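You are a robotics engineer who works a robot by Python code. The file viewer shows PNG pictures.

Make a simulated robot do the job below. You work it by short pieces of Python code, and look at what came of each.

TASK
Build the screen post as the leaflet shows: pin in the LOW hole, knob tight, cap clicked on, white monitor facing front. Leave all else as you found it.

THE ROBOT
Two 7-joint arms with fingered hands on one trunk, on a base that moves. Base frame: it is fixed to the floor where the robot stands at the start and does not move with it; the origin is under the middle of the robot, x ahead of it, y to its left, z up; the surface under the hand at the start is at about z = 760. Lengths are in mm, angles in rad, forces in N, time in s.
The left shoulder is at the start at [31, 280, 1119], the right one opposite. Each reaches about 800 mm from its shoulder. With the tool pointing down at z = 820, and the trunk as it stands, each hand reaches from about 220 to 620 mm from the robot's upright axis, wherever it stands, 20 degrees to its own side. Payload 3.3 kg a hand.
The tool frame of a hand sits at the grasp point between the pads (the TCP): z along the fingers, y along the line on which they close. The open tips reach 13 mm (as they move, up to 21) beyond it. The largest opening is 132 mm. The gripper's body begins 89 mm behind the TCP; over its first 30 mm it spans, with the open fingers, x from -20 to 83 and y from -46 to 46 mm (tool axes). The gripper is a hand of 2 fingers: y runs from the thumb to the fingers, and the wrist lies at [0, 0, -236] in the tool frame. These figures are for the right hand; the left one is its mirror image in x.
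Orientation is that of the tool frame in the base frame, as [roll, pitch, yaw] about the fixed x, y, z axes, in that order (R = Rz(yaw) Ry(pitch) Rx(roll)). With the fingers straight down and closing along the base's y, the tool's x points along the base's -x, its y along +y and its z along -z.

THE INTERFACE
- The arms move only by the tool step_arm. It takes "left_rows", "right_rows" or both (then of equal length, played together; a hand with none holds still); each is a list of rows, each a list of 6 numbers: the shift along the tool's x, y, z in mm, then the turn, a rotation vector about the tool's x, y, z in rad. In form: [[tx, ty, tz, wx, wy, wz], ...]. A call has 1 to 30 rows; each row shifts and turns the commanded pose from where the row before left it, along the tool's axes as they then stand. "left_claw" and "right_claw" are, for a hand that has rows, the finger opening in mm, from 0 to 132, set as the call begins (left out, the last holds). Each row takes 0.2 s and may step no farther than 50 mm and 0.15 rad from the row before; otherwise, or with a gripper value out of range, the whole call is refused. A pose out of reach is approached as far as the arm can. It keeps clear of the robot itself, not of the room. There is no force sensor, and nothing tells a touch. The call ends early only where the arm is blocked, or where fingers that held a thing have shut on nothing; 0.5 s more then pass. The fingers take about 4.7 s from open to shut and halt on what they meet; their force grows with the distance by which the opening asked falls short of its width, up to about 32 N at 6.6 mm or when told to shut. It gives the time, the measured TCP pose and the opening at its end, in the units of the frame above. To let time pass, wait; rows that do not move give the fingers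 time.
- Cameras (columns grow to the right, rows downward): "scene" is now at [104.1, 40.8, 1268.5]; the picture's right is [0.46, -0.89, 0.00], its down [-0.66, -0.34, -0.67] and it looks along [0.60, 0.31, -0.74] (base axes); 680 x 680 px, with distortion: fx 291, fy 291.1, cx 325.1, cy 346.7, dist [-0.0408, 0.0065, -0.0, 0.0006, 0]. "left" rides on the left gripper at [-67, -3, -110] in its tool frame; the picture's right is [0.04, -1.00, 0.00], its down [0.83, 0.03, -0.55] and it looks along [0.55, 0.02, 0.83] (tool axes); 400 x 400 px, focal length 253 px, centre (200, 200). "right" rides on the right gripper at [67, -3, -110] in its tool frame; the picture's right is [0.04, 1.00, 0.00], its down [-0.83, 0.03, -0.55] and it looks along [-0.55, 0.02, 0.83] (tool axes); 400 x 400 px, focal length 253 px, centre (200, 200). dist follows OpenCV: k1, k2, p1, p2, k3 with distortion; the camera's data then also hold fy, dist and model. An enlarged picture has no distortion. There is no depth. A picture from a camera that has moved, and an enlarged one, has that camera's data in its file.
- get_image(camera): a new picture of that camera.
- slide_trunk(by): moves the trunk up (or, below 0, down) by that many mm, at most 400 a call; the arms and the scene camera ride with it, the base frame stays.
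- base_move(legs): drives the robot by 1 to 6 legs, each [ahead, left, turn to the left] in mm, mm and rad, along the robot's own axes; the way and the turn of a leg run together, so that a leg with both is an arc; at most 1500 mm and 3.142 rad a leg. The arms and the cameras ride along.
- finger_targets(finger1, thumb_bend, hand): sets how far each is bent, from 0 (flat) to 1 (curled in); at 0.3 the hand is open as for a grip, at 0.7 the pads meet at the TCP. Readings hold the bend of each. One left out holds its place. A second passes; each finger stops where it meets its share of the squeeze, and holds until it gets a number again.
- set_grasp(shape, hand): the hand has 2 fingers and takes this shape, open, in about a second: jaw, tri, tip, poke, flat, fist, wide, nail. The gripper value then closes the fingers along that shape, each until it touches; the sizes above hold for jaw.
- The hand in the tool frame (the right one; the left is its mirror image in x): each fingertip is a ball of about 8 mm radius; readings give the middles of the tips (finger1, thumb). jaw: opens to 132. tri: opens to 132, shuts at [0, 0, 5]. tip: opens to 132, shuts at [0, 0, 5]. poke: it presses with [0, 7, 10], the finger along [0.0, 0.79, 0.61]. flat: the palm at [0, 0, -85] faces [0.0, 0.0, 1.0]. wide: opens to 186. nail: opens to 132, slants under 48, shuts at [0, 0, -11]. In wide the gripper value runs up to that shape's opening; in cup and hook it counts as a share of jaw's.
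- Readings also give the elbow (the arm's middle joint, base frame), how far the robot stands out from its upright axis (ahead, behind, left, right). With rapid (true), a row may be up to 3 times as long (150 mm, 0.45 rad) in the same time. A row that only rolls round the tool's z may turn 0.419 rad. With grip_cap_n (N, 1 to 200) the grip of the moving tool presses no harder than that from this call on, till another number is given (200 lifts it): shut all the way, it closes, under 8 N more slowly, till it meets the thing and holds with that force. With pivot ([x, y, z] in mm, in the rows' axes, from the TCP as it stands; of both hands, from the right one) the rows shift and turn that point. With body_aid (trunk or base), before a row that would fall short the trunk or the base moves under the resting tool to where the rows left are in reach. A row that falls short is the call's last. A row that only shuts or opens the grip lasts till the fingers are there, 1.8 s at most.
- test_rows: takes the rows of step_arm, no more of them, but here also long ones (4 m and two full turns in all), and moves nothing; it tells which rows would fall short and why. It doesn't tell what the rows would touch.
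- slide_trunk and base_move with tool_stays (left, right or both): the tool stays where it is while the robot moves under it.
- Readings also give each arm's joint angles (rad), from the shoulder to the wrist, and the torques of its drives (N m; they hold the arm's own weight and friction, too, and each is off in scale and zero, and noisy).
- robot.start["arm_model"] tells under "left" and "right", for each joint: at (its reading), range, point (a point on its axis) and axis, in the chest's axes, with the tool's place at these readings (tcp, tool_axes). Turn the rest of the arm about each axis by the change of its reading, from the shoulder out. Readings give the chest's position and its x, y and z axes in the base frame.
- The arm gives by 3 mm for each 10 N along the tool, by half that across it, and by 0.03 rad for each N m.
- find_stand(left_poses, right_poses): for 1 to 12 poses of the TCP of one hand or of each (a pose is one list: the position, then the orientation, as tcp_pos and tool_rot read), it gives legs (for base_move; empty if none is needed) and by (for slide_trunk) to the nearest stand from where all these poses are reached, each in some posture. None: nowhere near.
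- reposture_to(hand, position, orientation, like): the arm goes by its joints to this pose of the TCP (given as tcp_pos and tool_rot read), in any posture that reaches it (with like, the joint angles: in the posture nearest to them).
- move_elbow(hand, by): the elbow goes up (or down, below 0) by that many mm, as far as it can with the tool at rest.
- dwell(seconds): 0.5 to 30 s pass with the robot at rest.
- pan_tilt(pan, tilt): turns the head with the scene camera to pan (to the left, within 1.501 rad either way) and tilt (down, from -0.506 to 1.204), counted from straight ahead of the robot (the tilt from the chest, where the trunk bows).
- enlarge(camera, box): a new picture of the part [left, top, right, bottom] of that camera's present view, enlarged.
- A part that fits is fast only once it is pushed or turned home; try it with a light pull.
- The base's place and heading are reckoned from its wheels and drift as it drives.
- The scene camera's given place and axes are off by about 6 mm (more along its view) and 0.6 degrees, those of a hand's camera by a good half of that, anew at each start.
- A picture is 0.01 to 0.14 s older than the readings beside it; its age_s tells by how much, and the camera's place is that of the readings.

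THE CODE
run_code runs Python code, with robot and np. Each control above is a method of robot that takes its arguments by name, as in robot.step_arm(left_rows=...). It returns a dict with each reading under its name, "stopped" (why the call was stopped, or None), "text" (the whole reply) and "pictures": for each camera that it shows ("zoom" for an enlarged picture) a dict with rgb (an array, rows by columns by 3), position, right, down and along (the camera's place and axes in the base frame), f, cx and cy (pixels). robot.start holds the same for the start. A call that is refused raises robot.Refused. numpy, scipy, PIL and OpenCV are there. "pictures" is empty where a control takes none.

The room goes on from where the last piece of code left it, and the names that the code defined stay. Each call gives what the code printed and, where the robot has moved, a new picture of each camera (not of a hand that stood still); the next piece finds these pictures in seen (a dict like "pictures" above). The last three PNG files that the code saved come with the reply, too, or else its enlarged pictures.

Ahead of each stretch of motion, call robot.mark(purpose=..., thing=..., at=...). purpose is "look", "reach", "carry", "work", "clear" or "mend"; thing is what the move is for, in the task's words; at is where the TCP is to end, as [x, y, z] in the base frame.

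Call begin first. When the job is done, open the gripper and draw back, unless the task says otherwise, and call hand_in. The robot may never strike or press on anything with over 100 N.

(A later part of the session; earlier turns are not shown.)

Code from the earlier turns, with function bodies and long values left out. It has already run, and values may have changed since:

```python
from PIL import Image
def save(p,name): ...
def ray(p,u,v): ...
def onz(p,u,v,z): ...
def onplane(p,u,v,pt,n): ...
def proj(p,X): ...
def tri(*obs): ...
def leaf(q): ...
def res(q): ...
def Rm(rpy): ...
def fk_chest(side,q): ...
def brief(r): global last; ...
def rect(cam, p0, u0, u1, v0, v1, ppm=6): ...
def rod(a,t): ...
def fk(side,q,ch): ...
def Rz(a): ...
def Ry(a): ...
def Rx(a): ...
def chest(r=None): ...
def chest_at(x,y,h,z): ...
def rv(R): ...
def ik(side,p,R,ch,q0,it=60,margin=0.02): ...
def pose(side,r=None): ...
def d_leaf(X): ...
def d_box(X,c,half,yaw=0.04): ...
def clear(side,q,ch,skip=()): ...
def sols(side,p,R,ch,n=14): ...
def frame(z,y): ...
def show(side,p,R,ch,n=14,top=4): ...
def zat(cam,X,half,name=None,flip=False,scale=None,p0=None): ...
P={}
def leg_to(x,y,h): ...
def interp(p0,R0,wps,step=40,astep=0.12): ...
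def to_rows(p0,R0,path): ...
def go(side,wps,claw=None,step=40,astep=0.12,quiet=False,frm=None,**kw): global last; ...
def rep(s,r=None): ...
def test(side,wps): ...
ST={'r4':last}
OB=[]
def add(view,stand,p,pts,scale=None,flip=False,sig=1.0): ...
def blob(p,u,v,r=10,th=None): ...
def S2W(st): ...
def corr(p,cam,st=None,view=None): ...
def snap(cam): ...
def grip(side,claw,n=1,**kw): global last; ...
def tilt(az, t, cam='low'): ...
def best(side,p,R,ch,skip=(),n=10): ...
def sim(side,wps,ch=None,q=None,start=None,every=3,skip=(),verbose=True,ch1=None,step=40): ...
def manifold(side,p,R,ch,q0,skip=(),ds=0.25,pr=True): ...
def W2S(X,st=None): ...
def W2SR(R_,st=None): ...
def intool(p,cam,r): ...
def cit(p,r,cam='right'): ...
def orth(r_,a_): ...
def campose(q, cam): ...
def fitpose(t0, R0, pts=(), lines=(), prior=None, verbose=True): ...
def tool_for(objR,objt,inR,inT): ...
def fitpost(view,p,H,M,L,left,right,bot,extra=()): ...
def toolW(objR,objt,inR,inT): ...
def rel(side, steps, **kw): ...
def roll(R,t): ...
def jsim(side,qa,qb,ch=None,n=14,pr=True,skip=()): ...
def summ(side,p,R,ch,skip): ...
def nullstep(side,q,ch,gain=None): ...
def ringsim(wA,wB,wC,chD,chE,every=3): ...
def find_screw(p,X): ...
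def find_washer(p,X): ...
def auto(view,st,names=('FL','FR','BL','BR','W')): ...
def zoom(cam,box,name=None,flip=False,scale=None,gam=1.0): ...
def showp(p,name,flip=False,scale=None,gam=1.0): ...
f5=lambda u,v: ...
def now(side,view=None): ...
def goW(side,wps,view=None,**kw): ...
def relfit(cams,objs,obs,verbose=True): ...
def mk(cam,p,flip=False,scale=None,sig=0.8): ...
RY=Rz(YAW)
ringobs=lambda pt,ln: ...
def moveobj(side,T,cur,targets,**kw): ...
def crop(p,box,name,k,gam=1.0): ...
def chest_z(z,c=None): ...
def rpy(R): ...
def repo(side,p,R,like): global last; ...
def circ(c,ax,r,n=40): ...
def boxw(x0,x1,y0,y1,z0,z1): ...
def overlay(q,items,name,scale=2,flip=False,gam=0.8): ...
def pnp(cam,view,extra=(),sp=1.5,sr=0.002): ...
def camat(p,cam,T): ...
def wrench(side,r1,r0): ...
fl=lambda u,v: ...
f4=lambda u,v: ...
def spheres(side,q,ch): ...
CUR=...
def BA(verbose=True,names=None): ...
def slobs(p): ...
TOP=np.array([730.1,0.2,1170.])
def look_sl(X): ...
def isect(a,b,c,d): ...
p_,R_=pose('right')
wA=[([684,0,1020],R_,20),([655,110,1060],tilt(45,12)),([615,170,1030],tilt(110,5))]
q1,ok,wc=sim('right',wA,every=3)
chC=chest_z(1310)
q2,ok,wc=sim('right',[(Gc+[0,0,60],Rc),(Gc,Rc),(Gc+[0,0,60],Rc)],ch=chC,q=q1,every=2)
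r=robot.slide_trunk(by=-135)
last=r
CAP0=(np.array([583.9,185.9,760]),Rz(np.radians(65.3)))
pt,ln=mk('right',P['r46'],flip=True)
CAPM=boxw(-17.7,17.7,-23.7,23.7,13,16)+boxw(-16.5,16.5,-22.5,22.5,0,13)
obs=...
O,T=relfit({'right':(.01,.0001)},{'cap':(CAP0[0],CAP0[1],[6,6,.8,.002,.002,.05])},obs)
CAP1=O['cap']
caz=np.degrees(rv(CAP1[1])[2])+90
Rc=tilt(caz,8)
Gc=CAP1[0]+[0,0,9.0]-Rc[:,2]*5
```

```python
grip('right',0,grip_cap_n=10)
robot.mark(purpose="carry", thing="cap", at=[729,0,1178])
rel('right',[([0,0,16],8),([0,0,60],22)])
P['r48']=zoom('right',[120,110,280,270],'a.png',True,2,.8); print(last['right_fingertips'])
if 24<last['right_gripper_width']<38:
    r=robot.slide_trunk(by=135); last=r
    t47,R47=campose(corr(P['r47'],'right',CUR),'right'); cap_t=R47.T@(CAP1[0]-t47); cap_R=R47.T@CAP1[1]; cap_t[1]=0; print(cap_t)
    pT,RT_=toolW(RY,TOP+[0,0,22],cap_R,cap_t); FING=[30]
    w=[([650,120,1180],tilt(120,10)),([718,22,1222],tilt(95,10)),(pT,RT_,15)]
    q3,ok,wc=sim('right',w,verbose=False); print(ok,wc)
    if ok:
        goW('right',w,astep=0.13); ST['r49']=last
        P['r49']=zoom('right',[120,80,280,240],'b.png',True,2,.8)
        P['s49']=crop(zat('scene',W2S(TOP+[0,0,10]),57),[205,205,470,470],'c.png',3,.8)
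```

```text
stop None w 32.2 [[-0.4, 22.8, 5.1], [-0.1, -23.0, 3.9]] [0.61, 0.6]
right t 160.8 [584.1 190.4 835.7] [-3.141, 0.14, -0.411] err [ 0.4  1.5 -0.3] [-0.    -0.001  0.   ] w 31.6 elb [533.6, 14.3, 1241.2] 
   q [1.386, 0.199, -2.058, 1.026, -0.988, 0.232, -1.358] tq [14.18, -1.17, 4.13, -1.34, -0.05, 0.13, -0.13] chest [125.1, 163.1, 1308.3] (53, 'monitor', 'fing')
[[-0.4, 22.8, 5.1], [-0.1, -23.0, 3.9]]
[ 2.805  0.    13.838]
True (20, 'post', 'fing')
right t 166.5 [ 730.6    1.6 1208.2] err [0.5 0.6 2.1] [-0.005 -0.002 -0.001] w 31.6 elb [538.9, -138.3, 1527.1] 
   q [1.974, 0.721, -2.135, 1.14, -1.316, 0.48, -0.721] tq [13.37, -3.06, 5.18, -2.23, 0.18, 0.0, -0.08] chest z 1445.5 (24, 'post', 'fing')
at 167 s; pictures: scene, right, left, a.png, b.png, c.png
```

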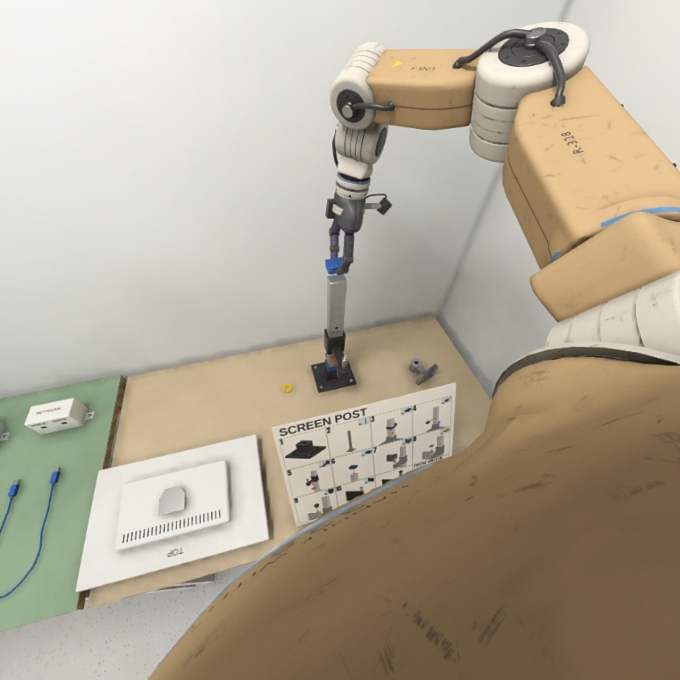

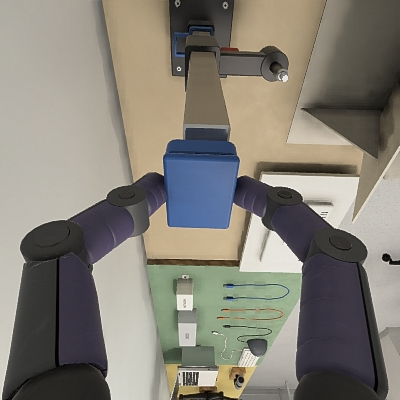

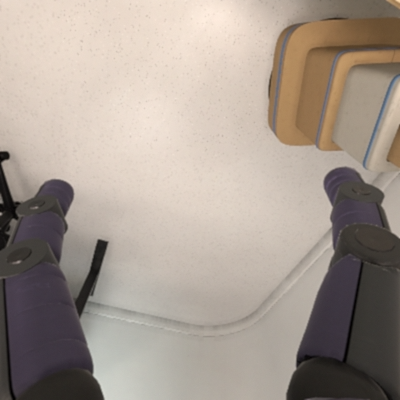

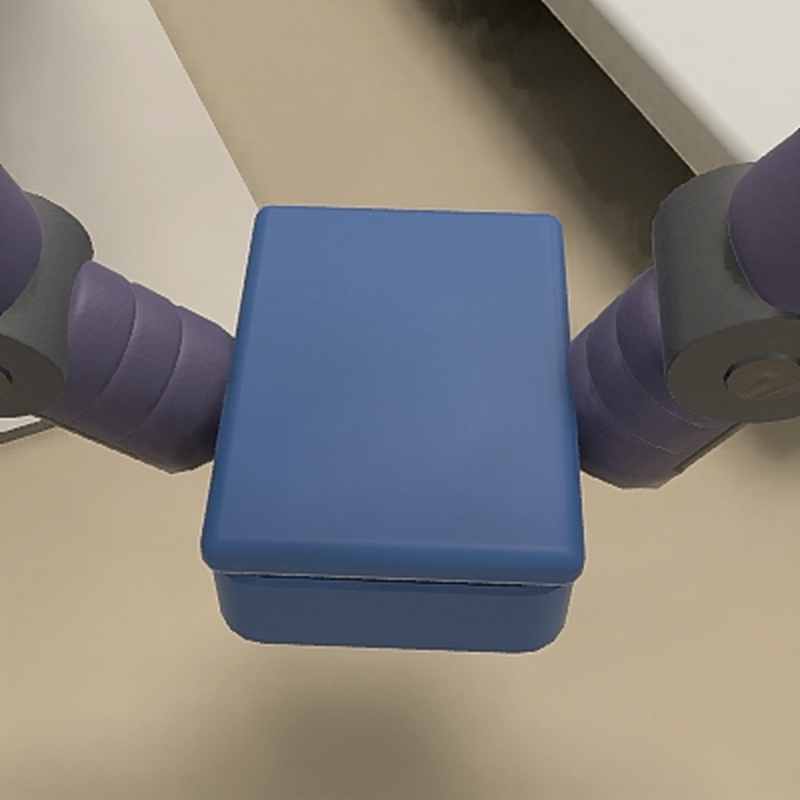

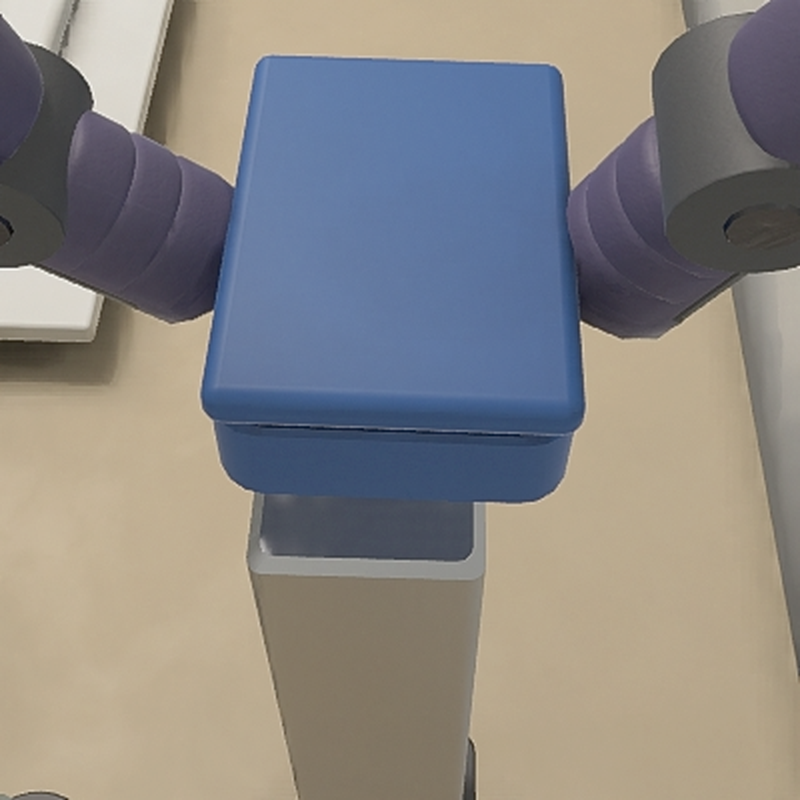

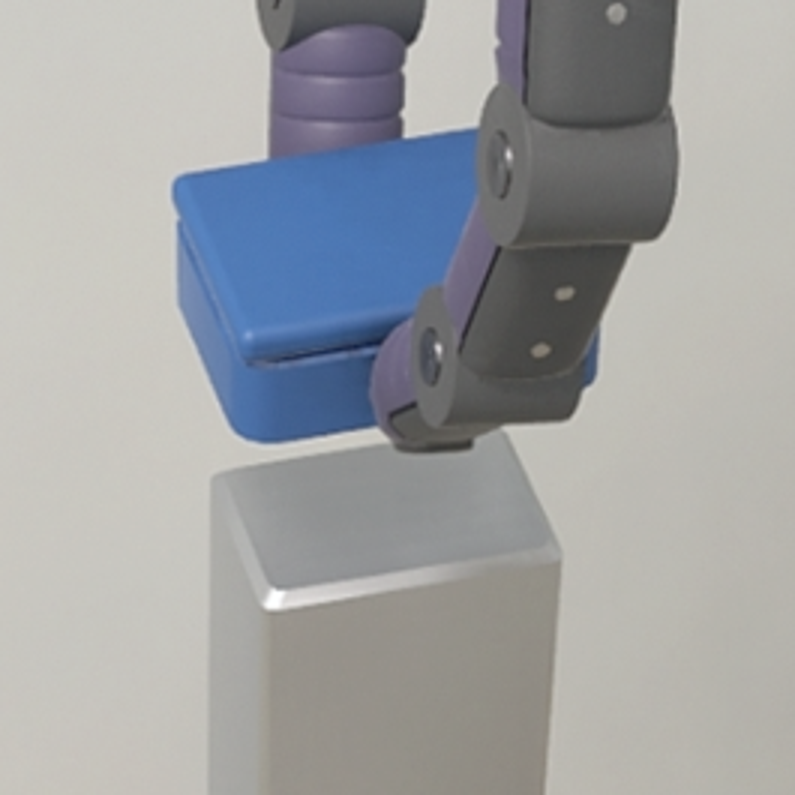

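```python
P['r49b']=zoom('right',[165,0,295,130],'c.png',True,2,.7)
def capobs_hand(p):
    pt,ln=mk('right',p,flip=True)
    return ln('cap',[-17.6,-9,14.7],[-17.6,9,14.7],(255,72),(202,395))+ln('cap',[17.6,-9,14.7],[17.6,9,14.7],(563,82),(585,405))+ln('cap',[-9,23.2,15.6],[9,23.2,15.6],(275,55),(545,64))+ln('cap',[-9,-22.7,0],[9,-22.7,0],(265,493),(520,503))+ln('cap',[-9,-23.2,13.3],[9,-23.2,13.3],(230,421),(560,433),s=1.5)
pt,ln=mk('right',P['r49'],flip=True); sp,sl=mk('scene',P['s49'],scale=3)
obs=capobs_hand(P['r49'])+ln('post',[-9,-18.2,0],[9,-18.2,0],(275,556),(460,562))+ln('post',[-9,-20,-1.9],[9,-20,-1.9],(265,572),(470,580))+ln('post',[-14,-19,0],[-14,-19,-40],(246,562),(298,795))+ln('post',[14,-19,0],[14,-19,-40],(486,568),(464,795))
obs+=sl('post',[-12.2,-9,0],[-12.2,9,0],(290,586),(530,545))+sl('post',[-14,-9,-1.9],[-14,9,-1.9],(285,608),(545,564))+sl('post',[12.2,-9,0],[12.2,9,0],(240,468),(380,446))+sl('post',[13,20,0],[13,20,-99],(211,485),(208,790))+sl('post',[-13,-20,0],[-13,-20,-99],(563,560),(546,790))
obs+=sl('cap',[17.2,-9,15.6],[17.2,9,15.6],(195,173),(470,129))+sl('cap',[-16.7,-9,0],[-16.7,9,0],(275,442),(370,427))+sl('cap',[-9,22.7,0],[9,22.7,0],(181,312),(230,425))+sl('cap',[14.2,22.6,0],[14.2,22.6,9],(177,260))+sl('cap',[-14.2,-22.6,0],[-14.2,-22.6,9],(598,350))
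tt,RT=now('right')
O,T=relfit({'right':(2.5,.003),'scene':(1.5,.002)},{'post':(TOP,RY,None),'cap':(tt+RT@cap_t,RT@cap_R,[20,20,20,.015,.03,.05])},obs)
print(O['cap'][0]-TOP,rv(O['cap'][1]@RY.T)); tt,RT=T['right']; cap_t=RT.T@(O['cap'][0]-tt); cap_R=RT.T@O['cap'][1]; print(cap_t)
moveobj('right',T,O['cap'],[(TOP+[0,0,3],RY,7,0.03)])
ST['r50']=last
P['r50']=zoom('right',[120,80,280,240],'a.png',True,2,.8)
P['s50']=crop(zat('scene',W2S(TOP+[0,0,10]),57),[205,205,470,470],'b.png',3,.8)
```

```text
big res [(4, ('right', 'cap', 'l', [-2.2])), (7, ('right', 'cap', 'l', [2.7])), (12, ('right', 'post', 'l', [-2.5])), (35, ('scene', 'cap', 'l', [2.9]))] rms 1.2
 cam right [ 3.276 -0.871 -0.465 -0.003  0.006  0.001]
 cam scene [ 1.867 -0.398 -0.146  0.001 -0.001 -0.   ]
 obj cap [ 733.57    0.38 1193.59] rot [ 0.004 -0.     0.018] sd [0.235 0.208 0.265 0.008 0.01  0.005]
[ 3.467  0.184 23.586] [ 0.004  0.    -0.006]
[ 1.904 -0.387 13.772]
right t 167.5 [ 726.3    0.4 1188.7] move err [-0.8 -1.1  1. ] [ 0.006 -0.001 -0.006] w 31.6 elb [543.3, -149.0, 1515.2] 
   q [1.932, 0.75, -2.114, 1.192, -1.279, 0.435, -0.686] tq [13.07, -2.82, 5.11, -1.95, 0.17, 0.02, -0.14] (4, 'post', 'fing')
at 167 s; pictures: scene, right, c.png, a.png, b.png
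```

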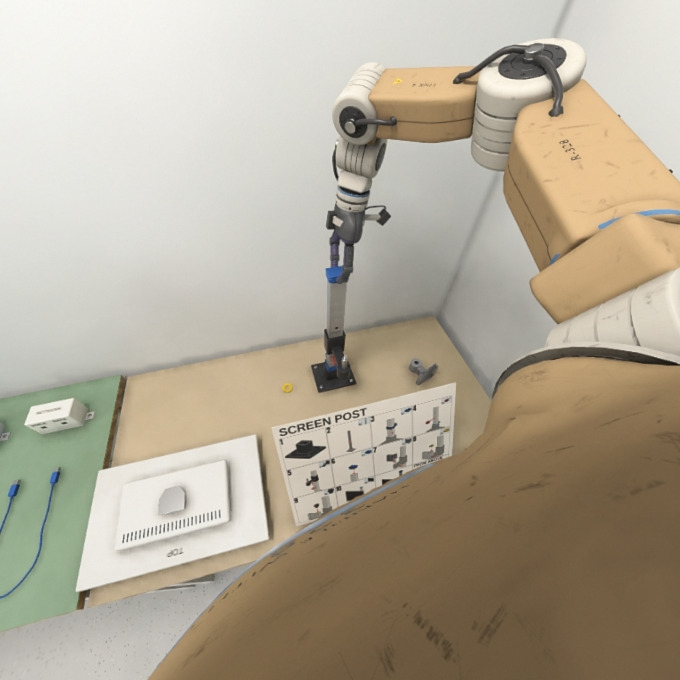

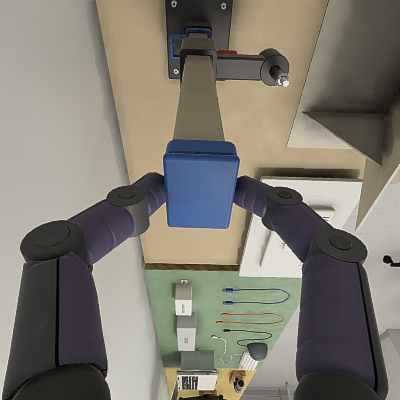

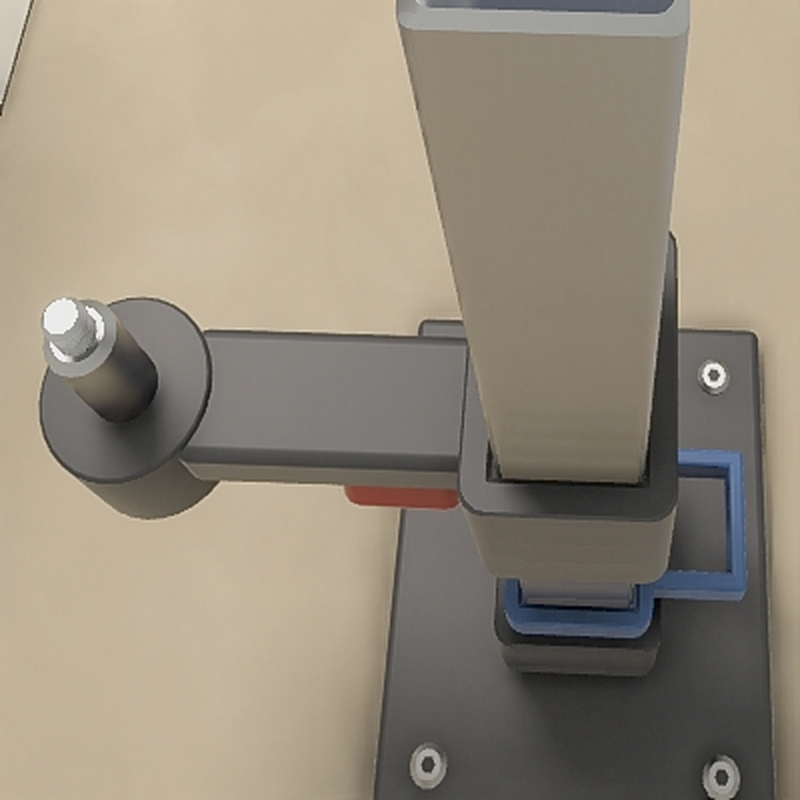

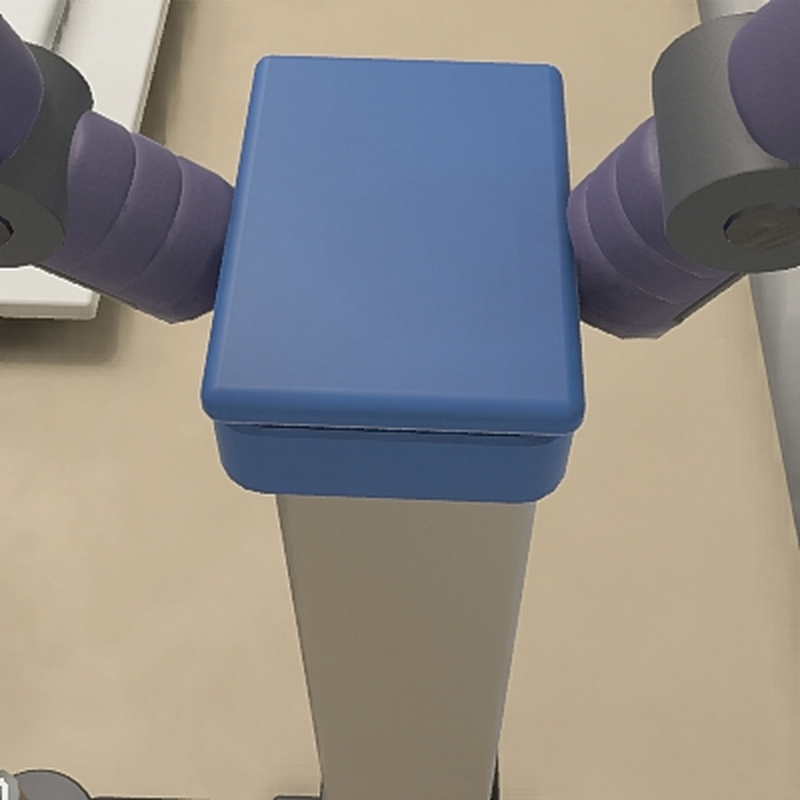

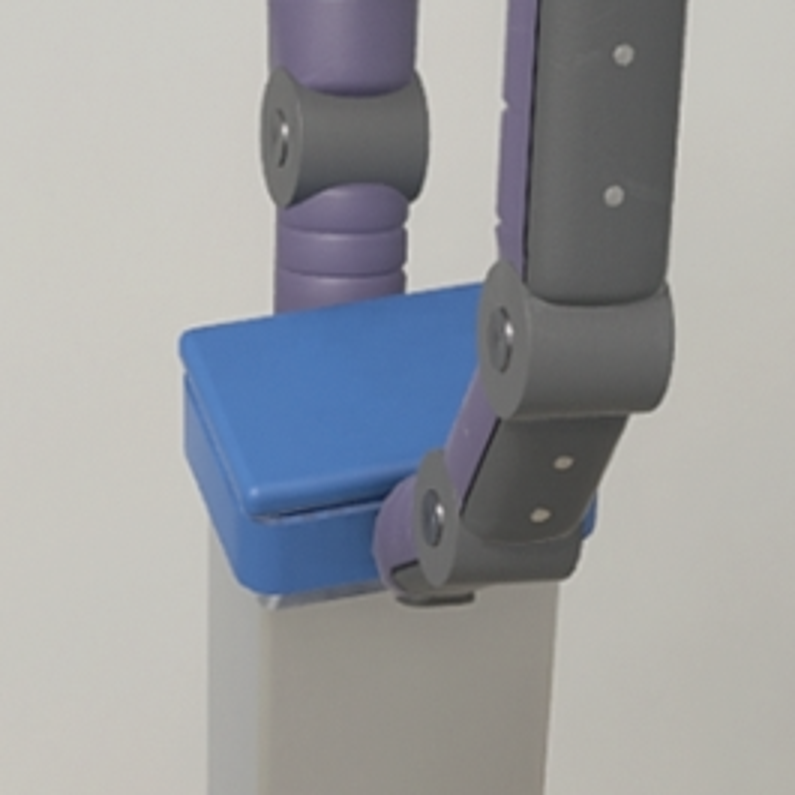

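```python
add('r49',4,P['r49b'],dict(pv=(61,316),BL=(714,374.5),FR=(427.5,764.5),BR=(721,778)),flip=True)
pt,ln=mk('right',P['r50'],flip=True); sp,sl=mk('scene',P['s50'],scale=3)
obs=capobs_hand(P['r50'])+ln('post',[-14,-19,0],[-14,-19,-40],(276,497),(325,795))+ln('post',[14,-19,0],[14,-19,-40],(535,505),(491,795))
obs+=sl('post',[-14,-9,-1.9],[-14,9,-1.9],(285,607),(370,593))+sl('post',[13,20,0],[13,20,-99],(210,540),(208,790))+sl('post',[-13,-20,0],[-13,-20,-99],(560,600),(546,790))
obs+=sl('cap',[17.2,-9,15.6],[17.2,9,15.6],(200,327),(475,281))+sl('cap',[-16.7,-9,0],[-16.7,9,0],(280,595),(375,580))+sl('cap',[-9,22.7,0],[9,22.7,0],(187,462),(237,577))+sl('cap',[14.2,22.6,0],[14.2,22.6,9],(184,415))+sl('cap',[-14.2,-22.6,0],[-14.2,-22.6,9],(596,510))
tt,RT=now('right')
O,T=relfit({'right':(2.5,.003),'scene':(1.5,.002)},{'post':(TOP,RY,None),'cap':(tt+RT@cap_t,RT@cap_R,[20,20,20,.01,.01,.02])},obs)
print(O['cap'][0]-TOP,rv(O['cap'][1]@RY.T))
```

```text
big res [(4, ('right', 'cap', 'l', [-2.6])), (7, ('right', 'cap', 'l', [3.0])), (12, ('right', 'post', 'l', [3.2])), (21, ('scene', 'cap', 'l', [2.4])), (27, ('scene', 'cap', 'l', [2.7]))] rms 1.43
 cam right [ 2.874  0.32  -0.761 -0.003  0.006  0.001]
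 cam scene [ 2.115 -0.351 -0.239  0.001 -0.001 -0.   ]
 obj cap [ 728.96    0.56 1173.64] rot [ 0.009 -0.006  0.017] sd [0.248 0.288 0.416 0.007 0.008 0.005]
[-1.142  0.363  3.644] [ 0.009 -0.006 -0.006]
at 167 s; pictures: none, as the robot has not moved
```

```python
import inspect
ps=zat('scene',W2S(TOP),40,'a.png')
ph=snap('right'); showp(ph,'b.png',True,2)
p=snap('scene'); showp(p,'c.png')
```

```text
at 167 s; pictures: a.png, b.png, c.png
```

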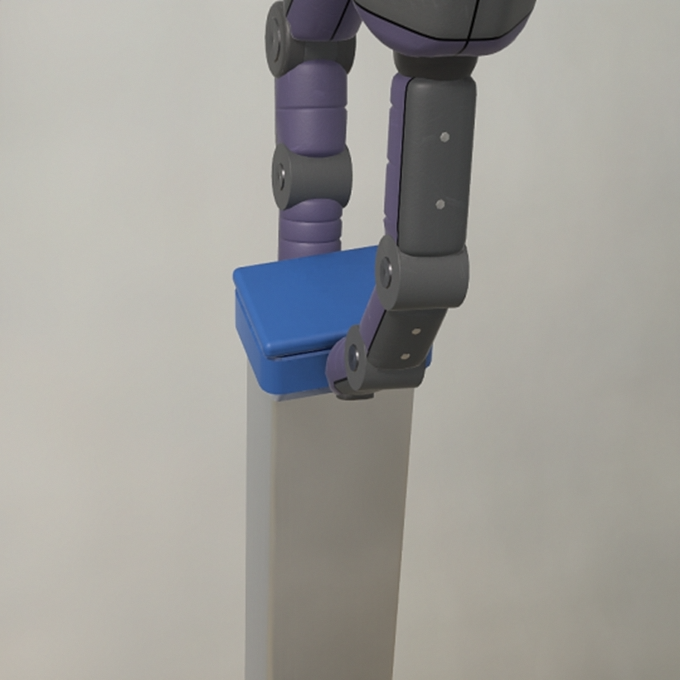

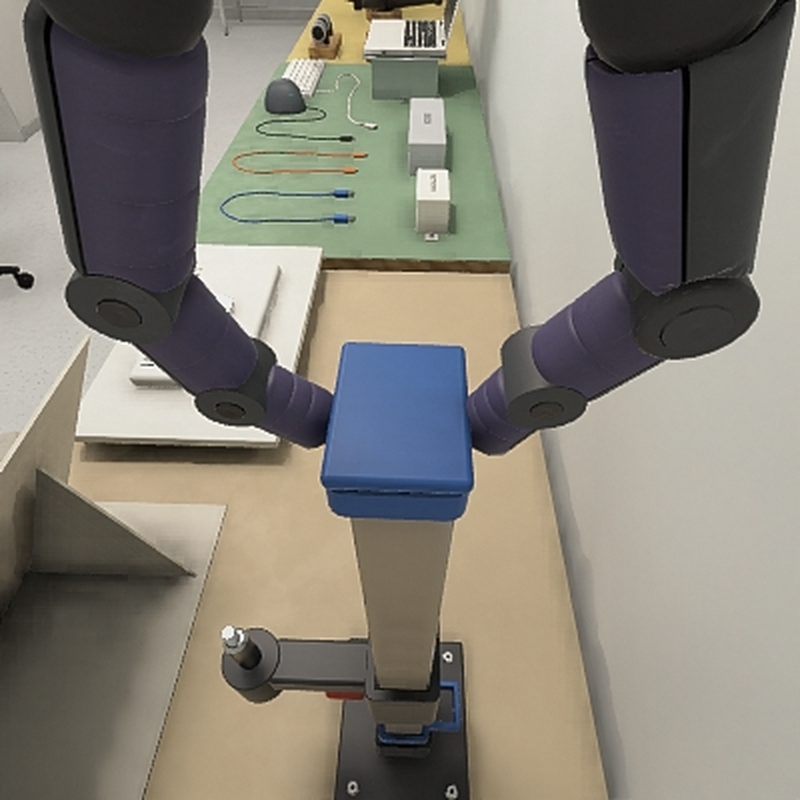

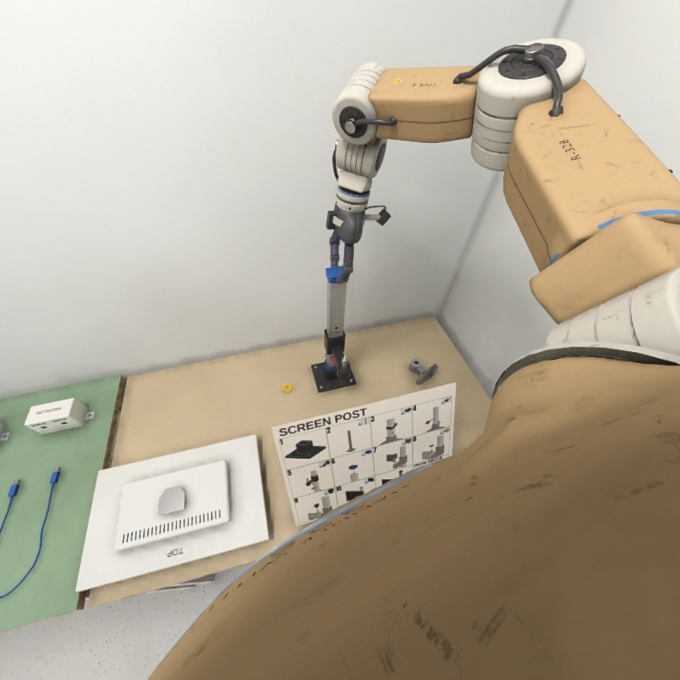

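```python
robot.mark(purpose='carry',thing='cap',at=[727.5,0.1,1174])
O0,T0=O,T
r=moveobj('right',T,O['cap'],[(TOP+[0,0,2],RY,1.5),(TOP+[0,0,-9],RY,2.2)])
print(wrench('right',r,ST['r50']))
ps=zat('scene',W2S(TOP),40,'a.png')
ph=zoom('right',[130,150,270,290],'b.png',True,2)
```

```text
right t 169.1 [ 726.9    2.1 1174.8] move err [-0.6  2.  -1.2] [-0.003 -0.003  0.004] w 31.4 elb [541.8, -140.9, 1506.9] 
   q [1.899, 0.737, -2.119, 1.175, -1.257, 0.428, -0.695] tq [13.33, -2.69, 5.17, -2.05, 0.17, 0.05, -0.09] (-7, 'post', 'fing')
[-0.1 -0.   0.6]
at 169 s; pictures: scene, right, a.png, b.png
```

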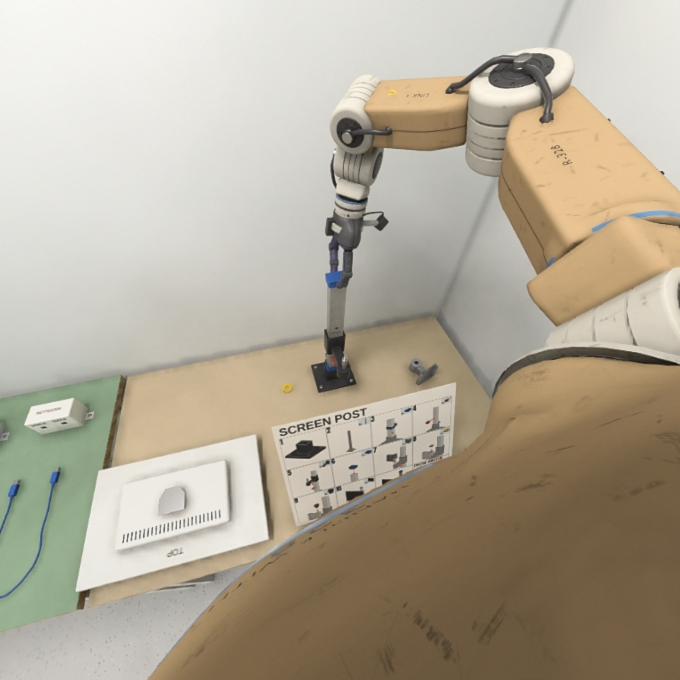

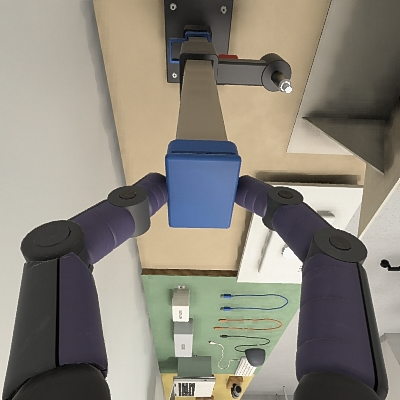

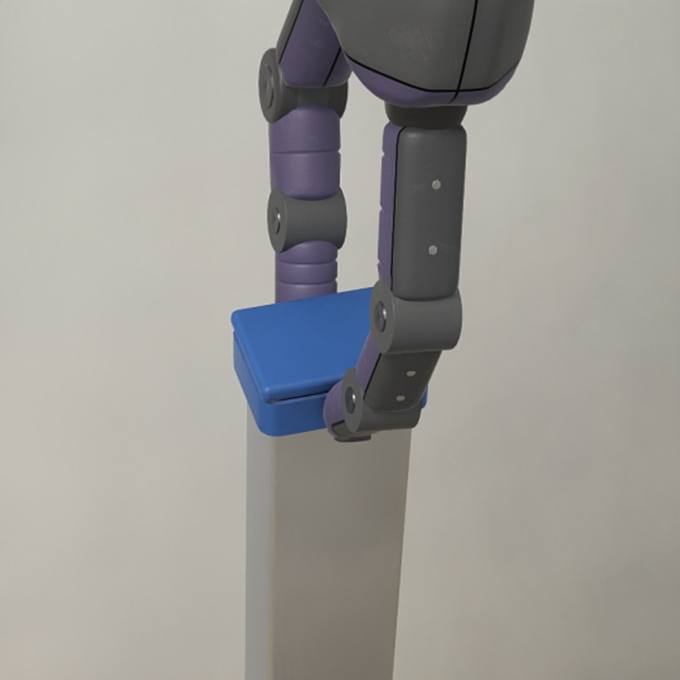

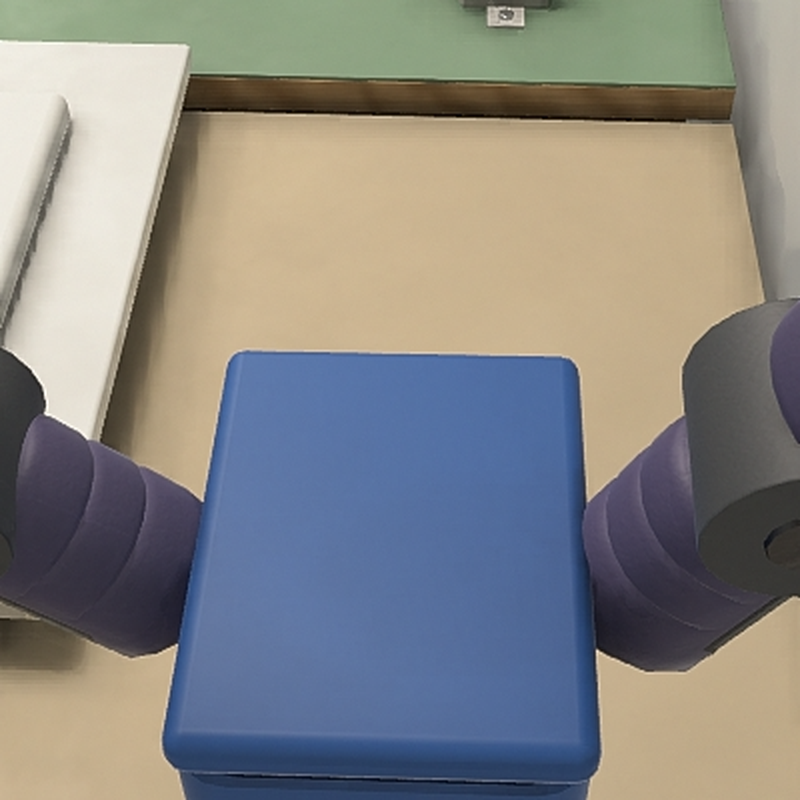

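```python
robot.mark(purpose='work',thing='cap',at=[727.0,0.5,1165])
P['cap_s9']=ps; P['cap_h9']=ph; ST['r51']=r
r=rel('right',[([0,0,-9],1.5)],claw=0,grip_cap_n=200)
print(wrench('right',r,ST['r50']), r['right_fingertips'])
ps=zat('scene',W2S(TOP),40,'a.png')
ph=zoom('right',[130,150,270,290],'b.png',True,2)
```

```text
right t 170.5 [ 727.1    2.4 1171.3] [-3.138, 0.131, -1.536] err [0.4 0.1 4.8] [ 0.003 -0.002  0.003] w 31.4 elb [544.2, -143.5, 1502.8] 
   q [1.885, 0.738, -2.117, 1.166, -1.244, 0.426, -0.698] tq [8.0, -3.16, 2.39, -0.99, -0.14, 0.01, -0.16] chest [123.5, 162.4, 1445.1] (-7, 'post', 'fing')
[ -0.6   0.7 -11.7] [[-0.6, 22.4, 4.9], [0.1, -20.8, 2.6]]
at 170 s; pictures: scene, right, a.png, b.png
```

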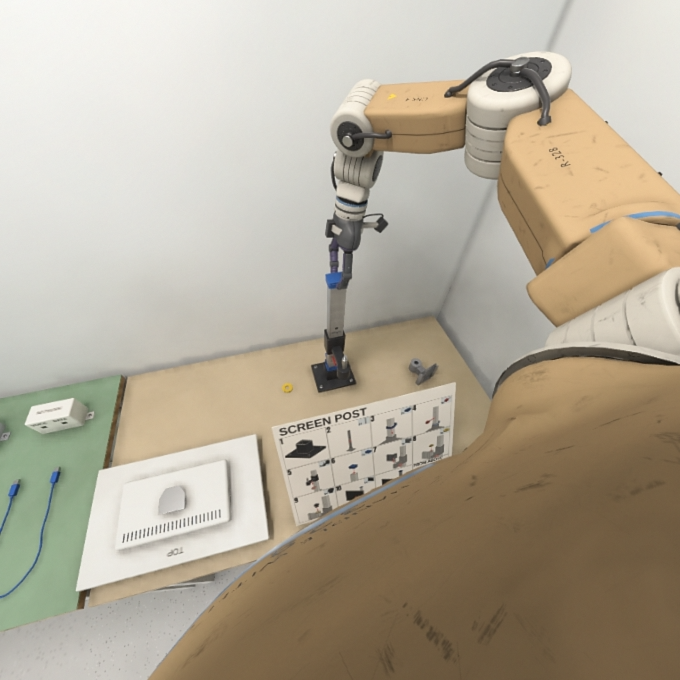

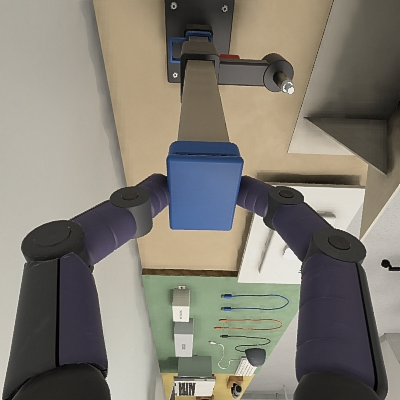

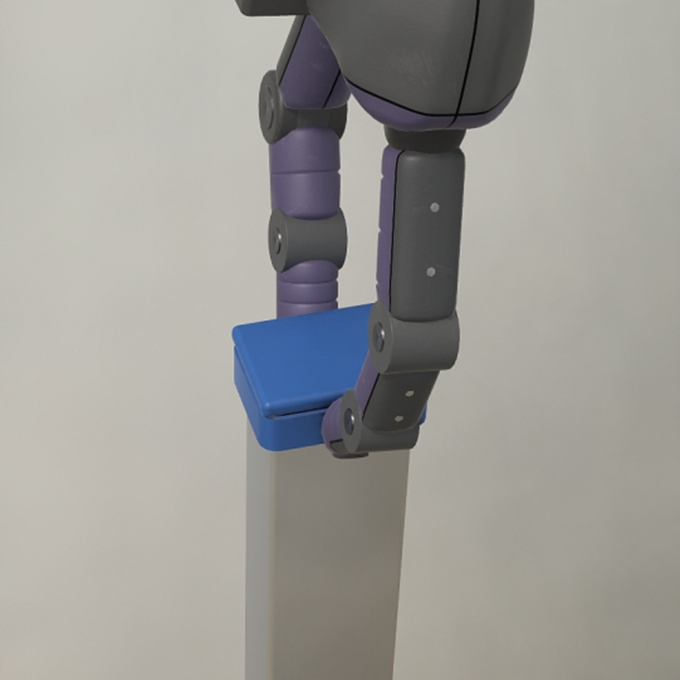

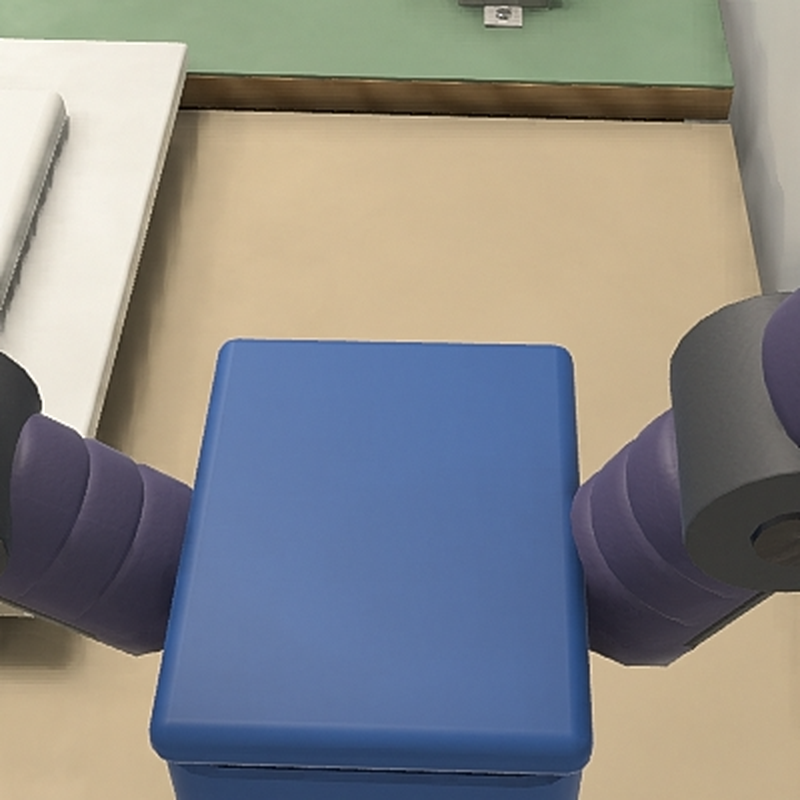

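```python
P['cap_s13']=ps; P['cap_h13']=ph; ST['r52']=r
def relc(side,d,n,**kw):
    # shift of the COMMANDED pose by world vector d in n rows
    global last
    p0,R0=pose(side); v=R0.T@(S2W(CUR)[0].T@np.array(d,float))/n
    r=robot.step_arm(**{side+'_rows':[[*map(float,v),0,0,0]]*n},**kw); last=r
    print('stop',r['stopped'],r[side+'_tcp_pos'],'w',r[side+'_gripper_width'],r[side+'_fingertips']); return r
r=relc('right',[0,0,-7],4)
print(wrench('right',r,ST['r50']))
ps=zat('scene',W2S(TOP),40,'a.png')
ph=zoom('right',[130,150,270,290],'b.png',True,2)
```

```text
stop None [725.0, 2.8, 1170.1] w 32.0 [[0.4, 22.9, 4.0], [0.1, -20.8, 2.6]]
[ -0.5   2.6 -26.5]
at 171 s; pictures: scene, a.png, b.png
```

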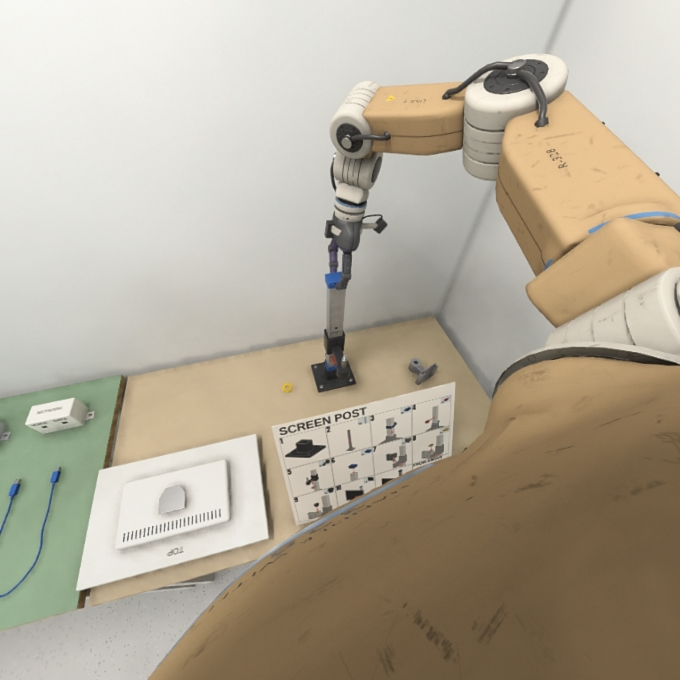

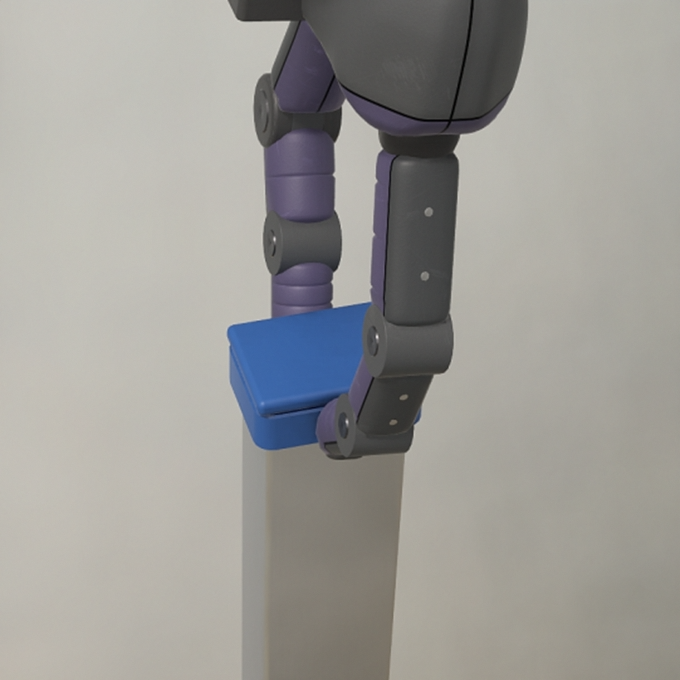

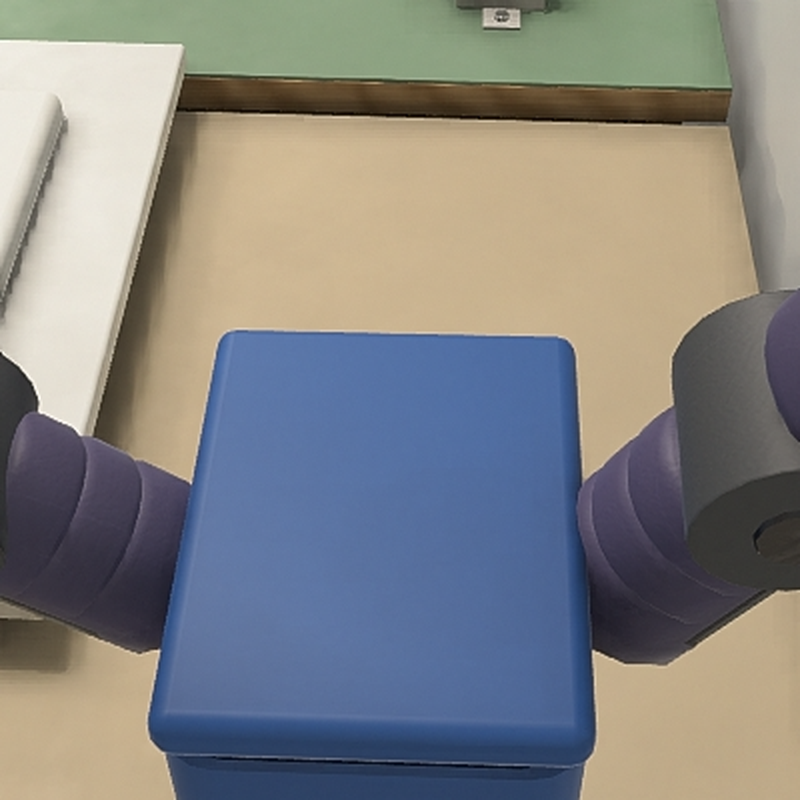

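```python
ST['r53']=r; P['cap_s13b']=ps
pb0=zat('scene',W2S([715,0,930]),40)
r=relc('right',[0,0,14.5],6)
print(wrench('right',r,ST['r50']))
ps=zat('scene',W2S(TOP),40,'a.png')
pb1=zat('scene',W2S([715,0,930]),40)
Image.fromarray(np.hstack([pb0['rgb'],pb1['rgb']])).save('b.png')
print(pb0['cx'],pb0['cy'],pb1['cx'],pb1['cy'],pb0['along'],pb1['along'])
for k in ['cap_s13','cap_s13b']: print(P[k]['cx'],P[k]['cy'],P[k]['along'])
print(ps['cx'],ps['cy'],ps['along'])
```

```text
stop None [726.2, 1.2, 1172.2] w 31.5 [[-0.5, 22.9, 5.0], [0.1, -20.8, 2.6]]
[-1.1 -1.2  6.3]
247.1 337.7 247.1 337.7 [ 0.607 -0.138 -0.783] [ 0.604 -0.138 -0.785]
230.8 938.8 [ 0.606 -0.138 -0.784]
230.8 938.8 [ 0.607 -0.138 -0.783]
230.7 930.7 [ 0.604 -0.138 -0.785]
at 173 s; pictures: scene, a.png, b.png
```

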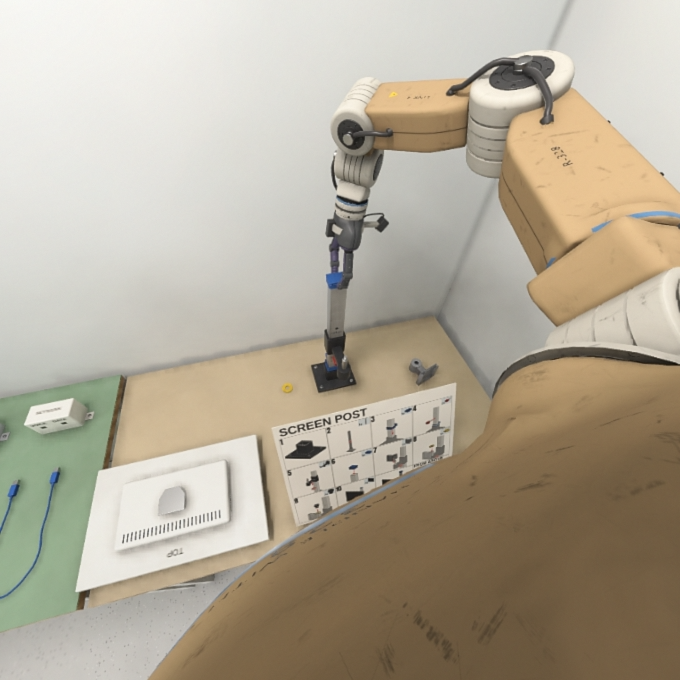

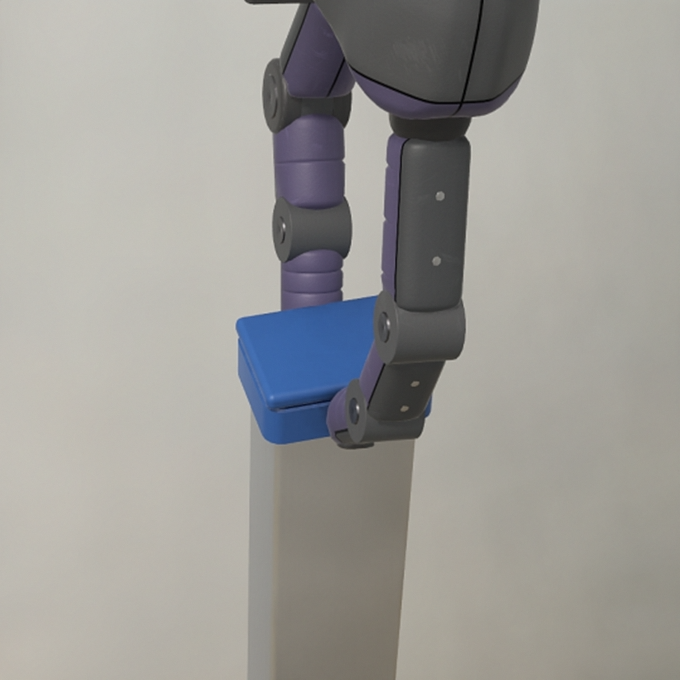

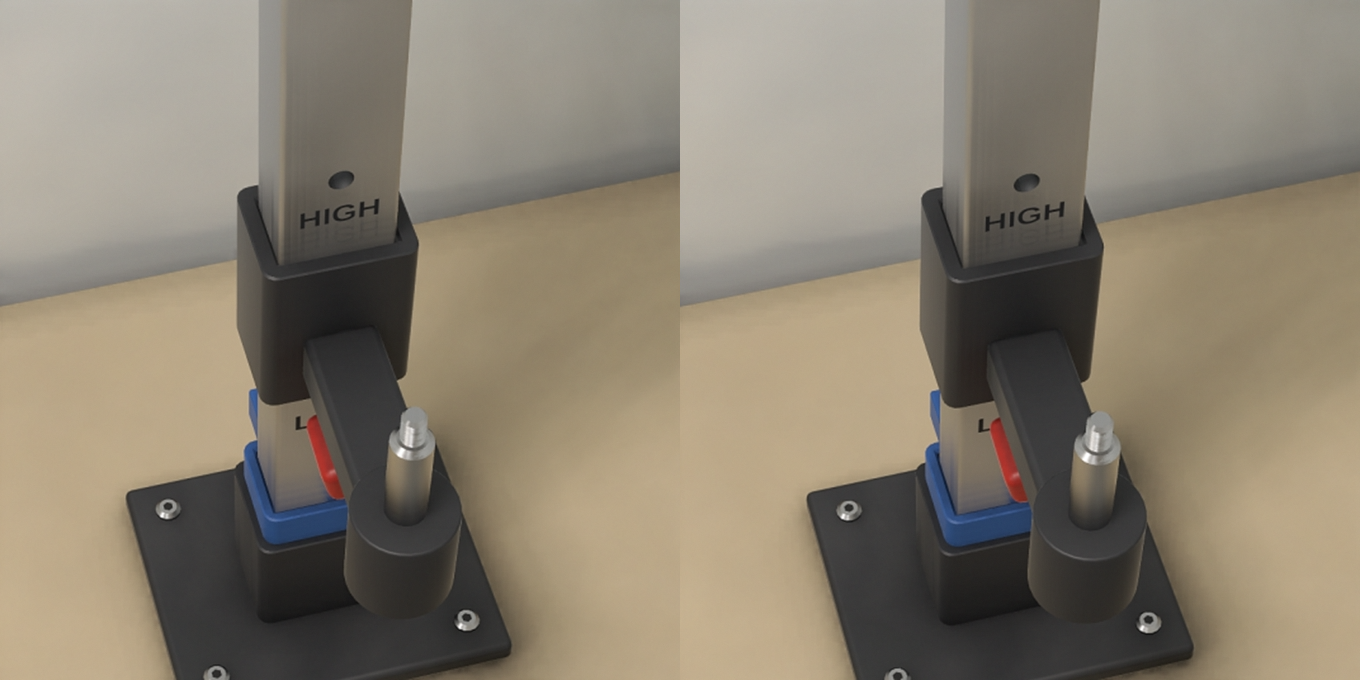

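```python
print([k for k in P])
showp(P['r30_head'],'a.png',True,2); showp(P['r27_head'],'b.png',True,2)
ps=zat('scene',W2S([670,-280,790]),28,'c.png'); P['s54_head']=ps
```

```text
['r2_foot', 'r2_post', 'r2_head', 'r2_knob', 'r2_leaf', 's2_leaf', 's2_head', 's2_mon', 's3_foot', 'r3_cap', 'r3_mon', 'r3_plate', 's3_mon', 's3_plate', 'r4_cap', 'r4_post', 'r4_mon', 's4_hand', 'r5_foot', 'r5_post', 'r5_cap', 'r5_mon', 's5_foot', 'r6_post', 's6_post', 'r6_b', 'r6_c', 'r6_f', 'r7', 's7', 'r8', 'r9_foot', 'r9_cap', 'r9_mon', 's9_foot', 'r10_foot', 's10_foot', 's10_parts', 's10_post', 'r10_post', 'r11', 's11', 'r11_hub', 'r11b', 's11b', 'r12', 'r12b', 'r13', 'r14', 'r14b', 'r15', 's16', 'r16_foot', 'r16_head', 'r16_cap', 's17', 'r18_ring', 'r18_pin', 'r18_head', 'r18_sl', 'r19', 'r19_pin', 'r20', 'r21', 'r22', 's22', 'r23', 's23', 's23c', 'r24', 's24', 's25', 'r25', 's26', 'r26', 'r27', 'r27_head', 'r28', 'r29', 'r30_sl', 'r30_head', 'r31', 's31', 'r31m', 'r32', 'r33', 'r34', 'r35', 'r36', 'r37', 's37', 'r38', 'r39a', 'r39', 's40', 's40b', 's40c', 'r40', 's41', 's41c', 'r44', 's45', 'r46', 'r47', 'r48', 'r49', 's49', 'r49b', 'r50', 's50', 'cap_s9', 'cap_h9', 'cap_s13', 'cap_h13', 'cap_s13b']
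at 173 s; pictures: a.png, b.png, c.png
```

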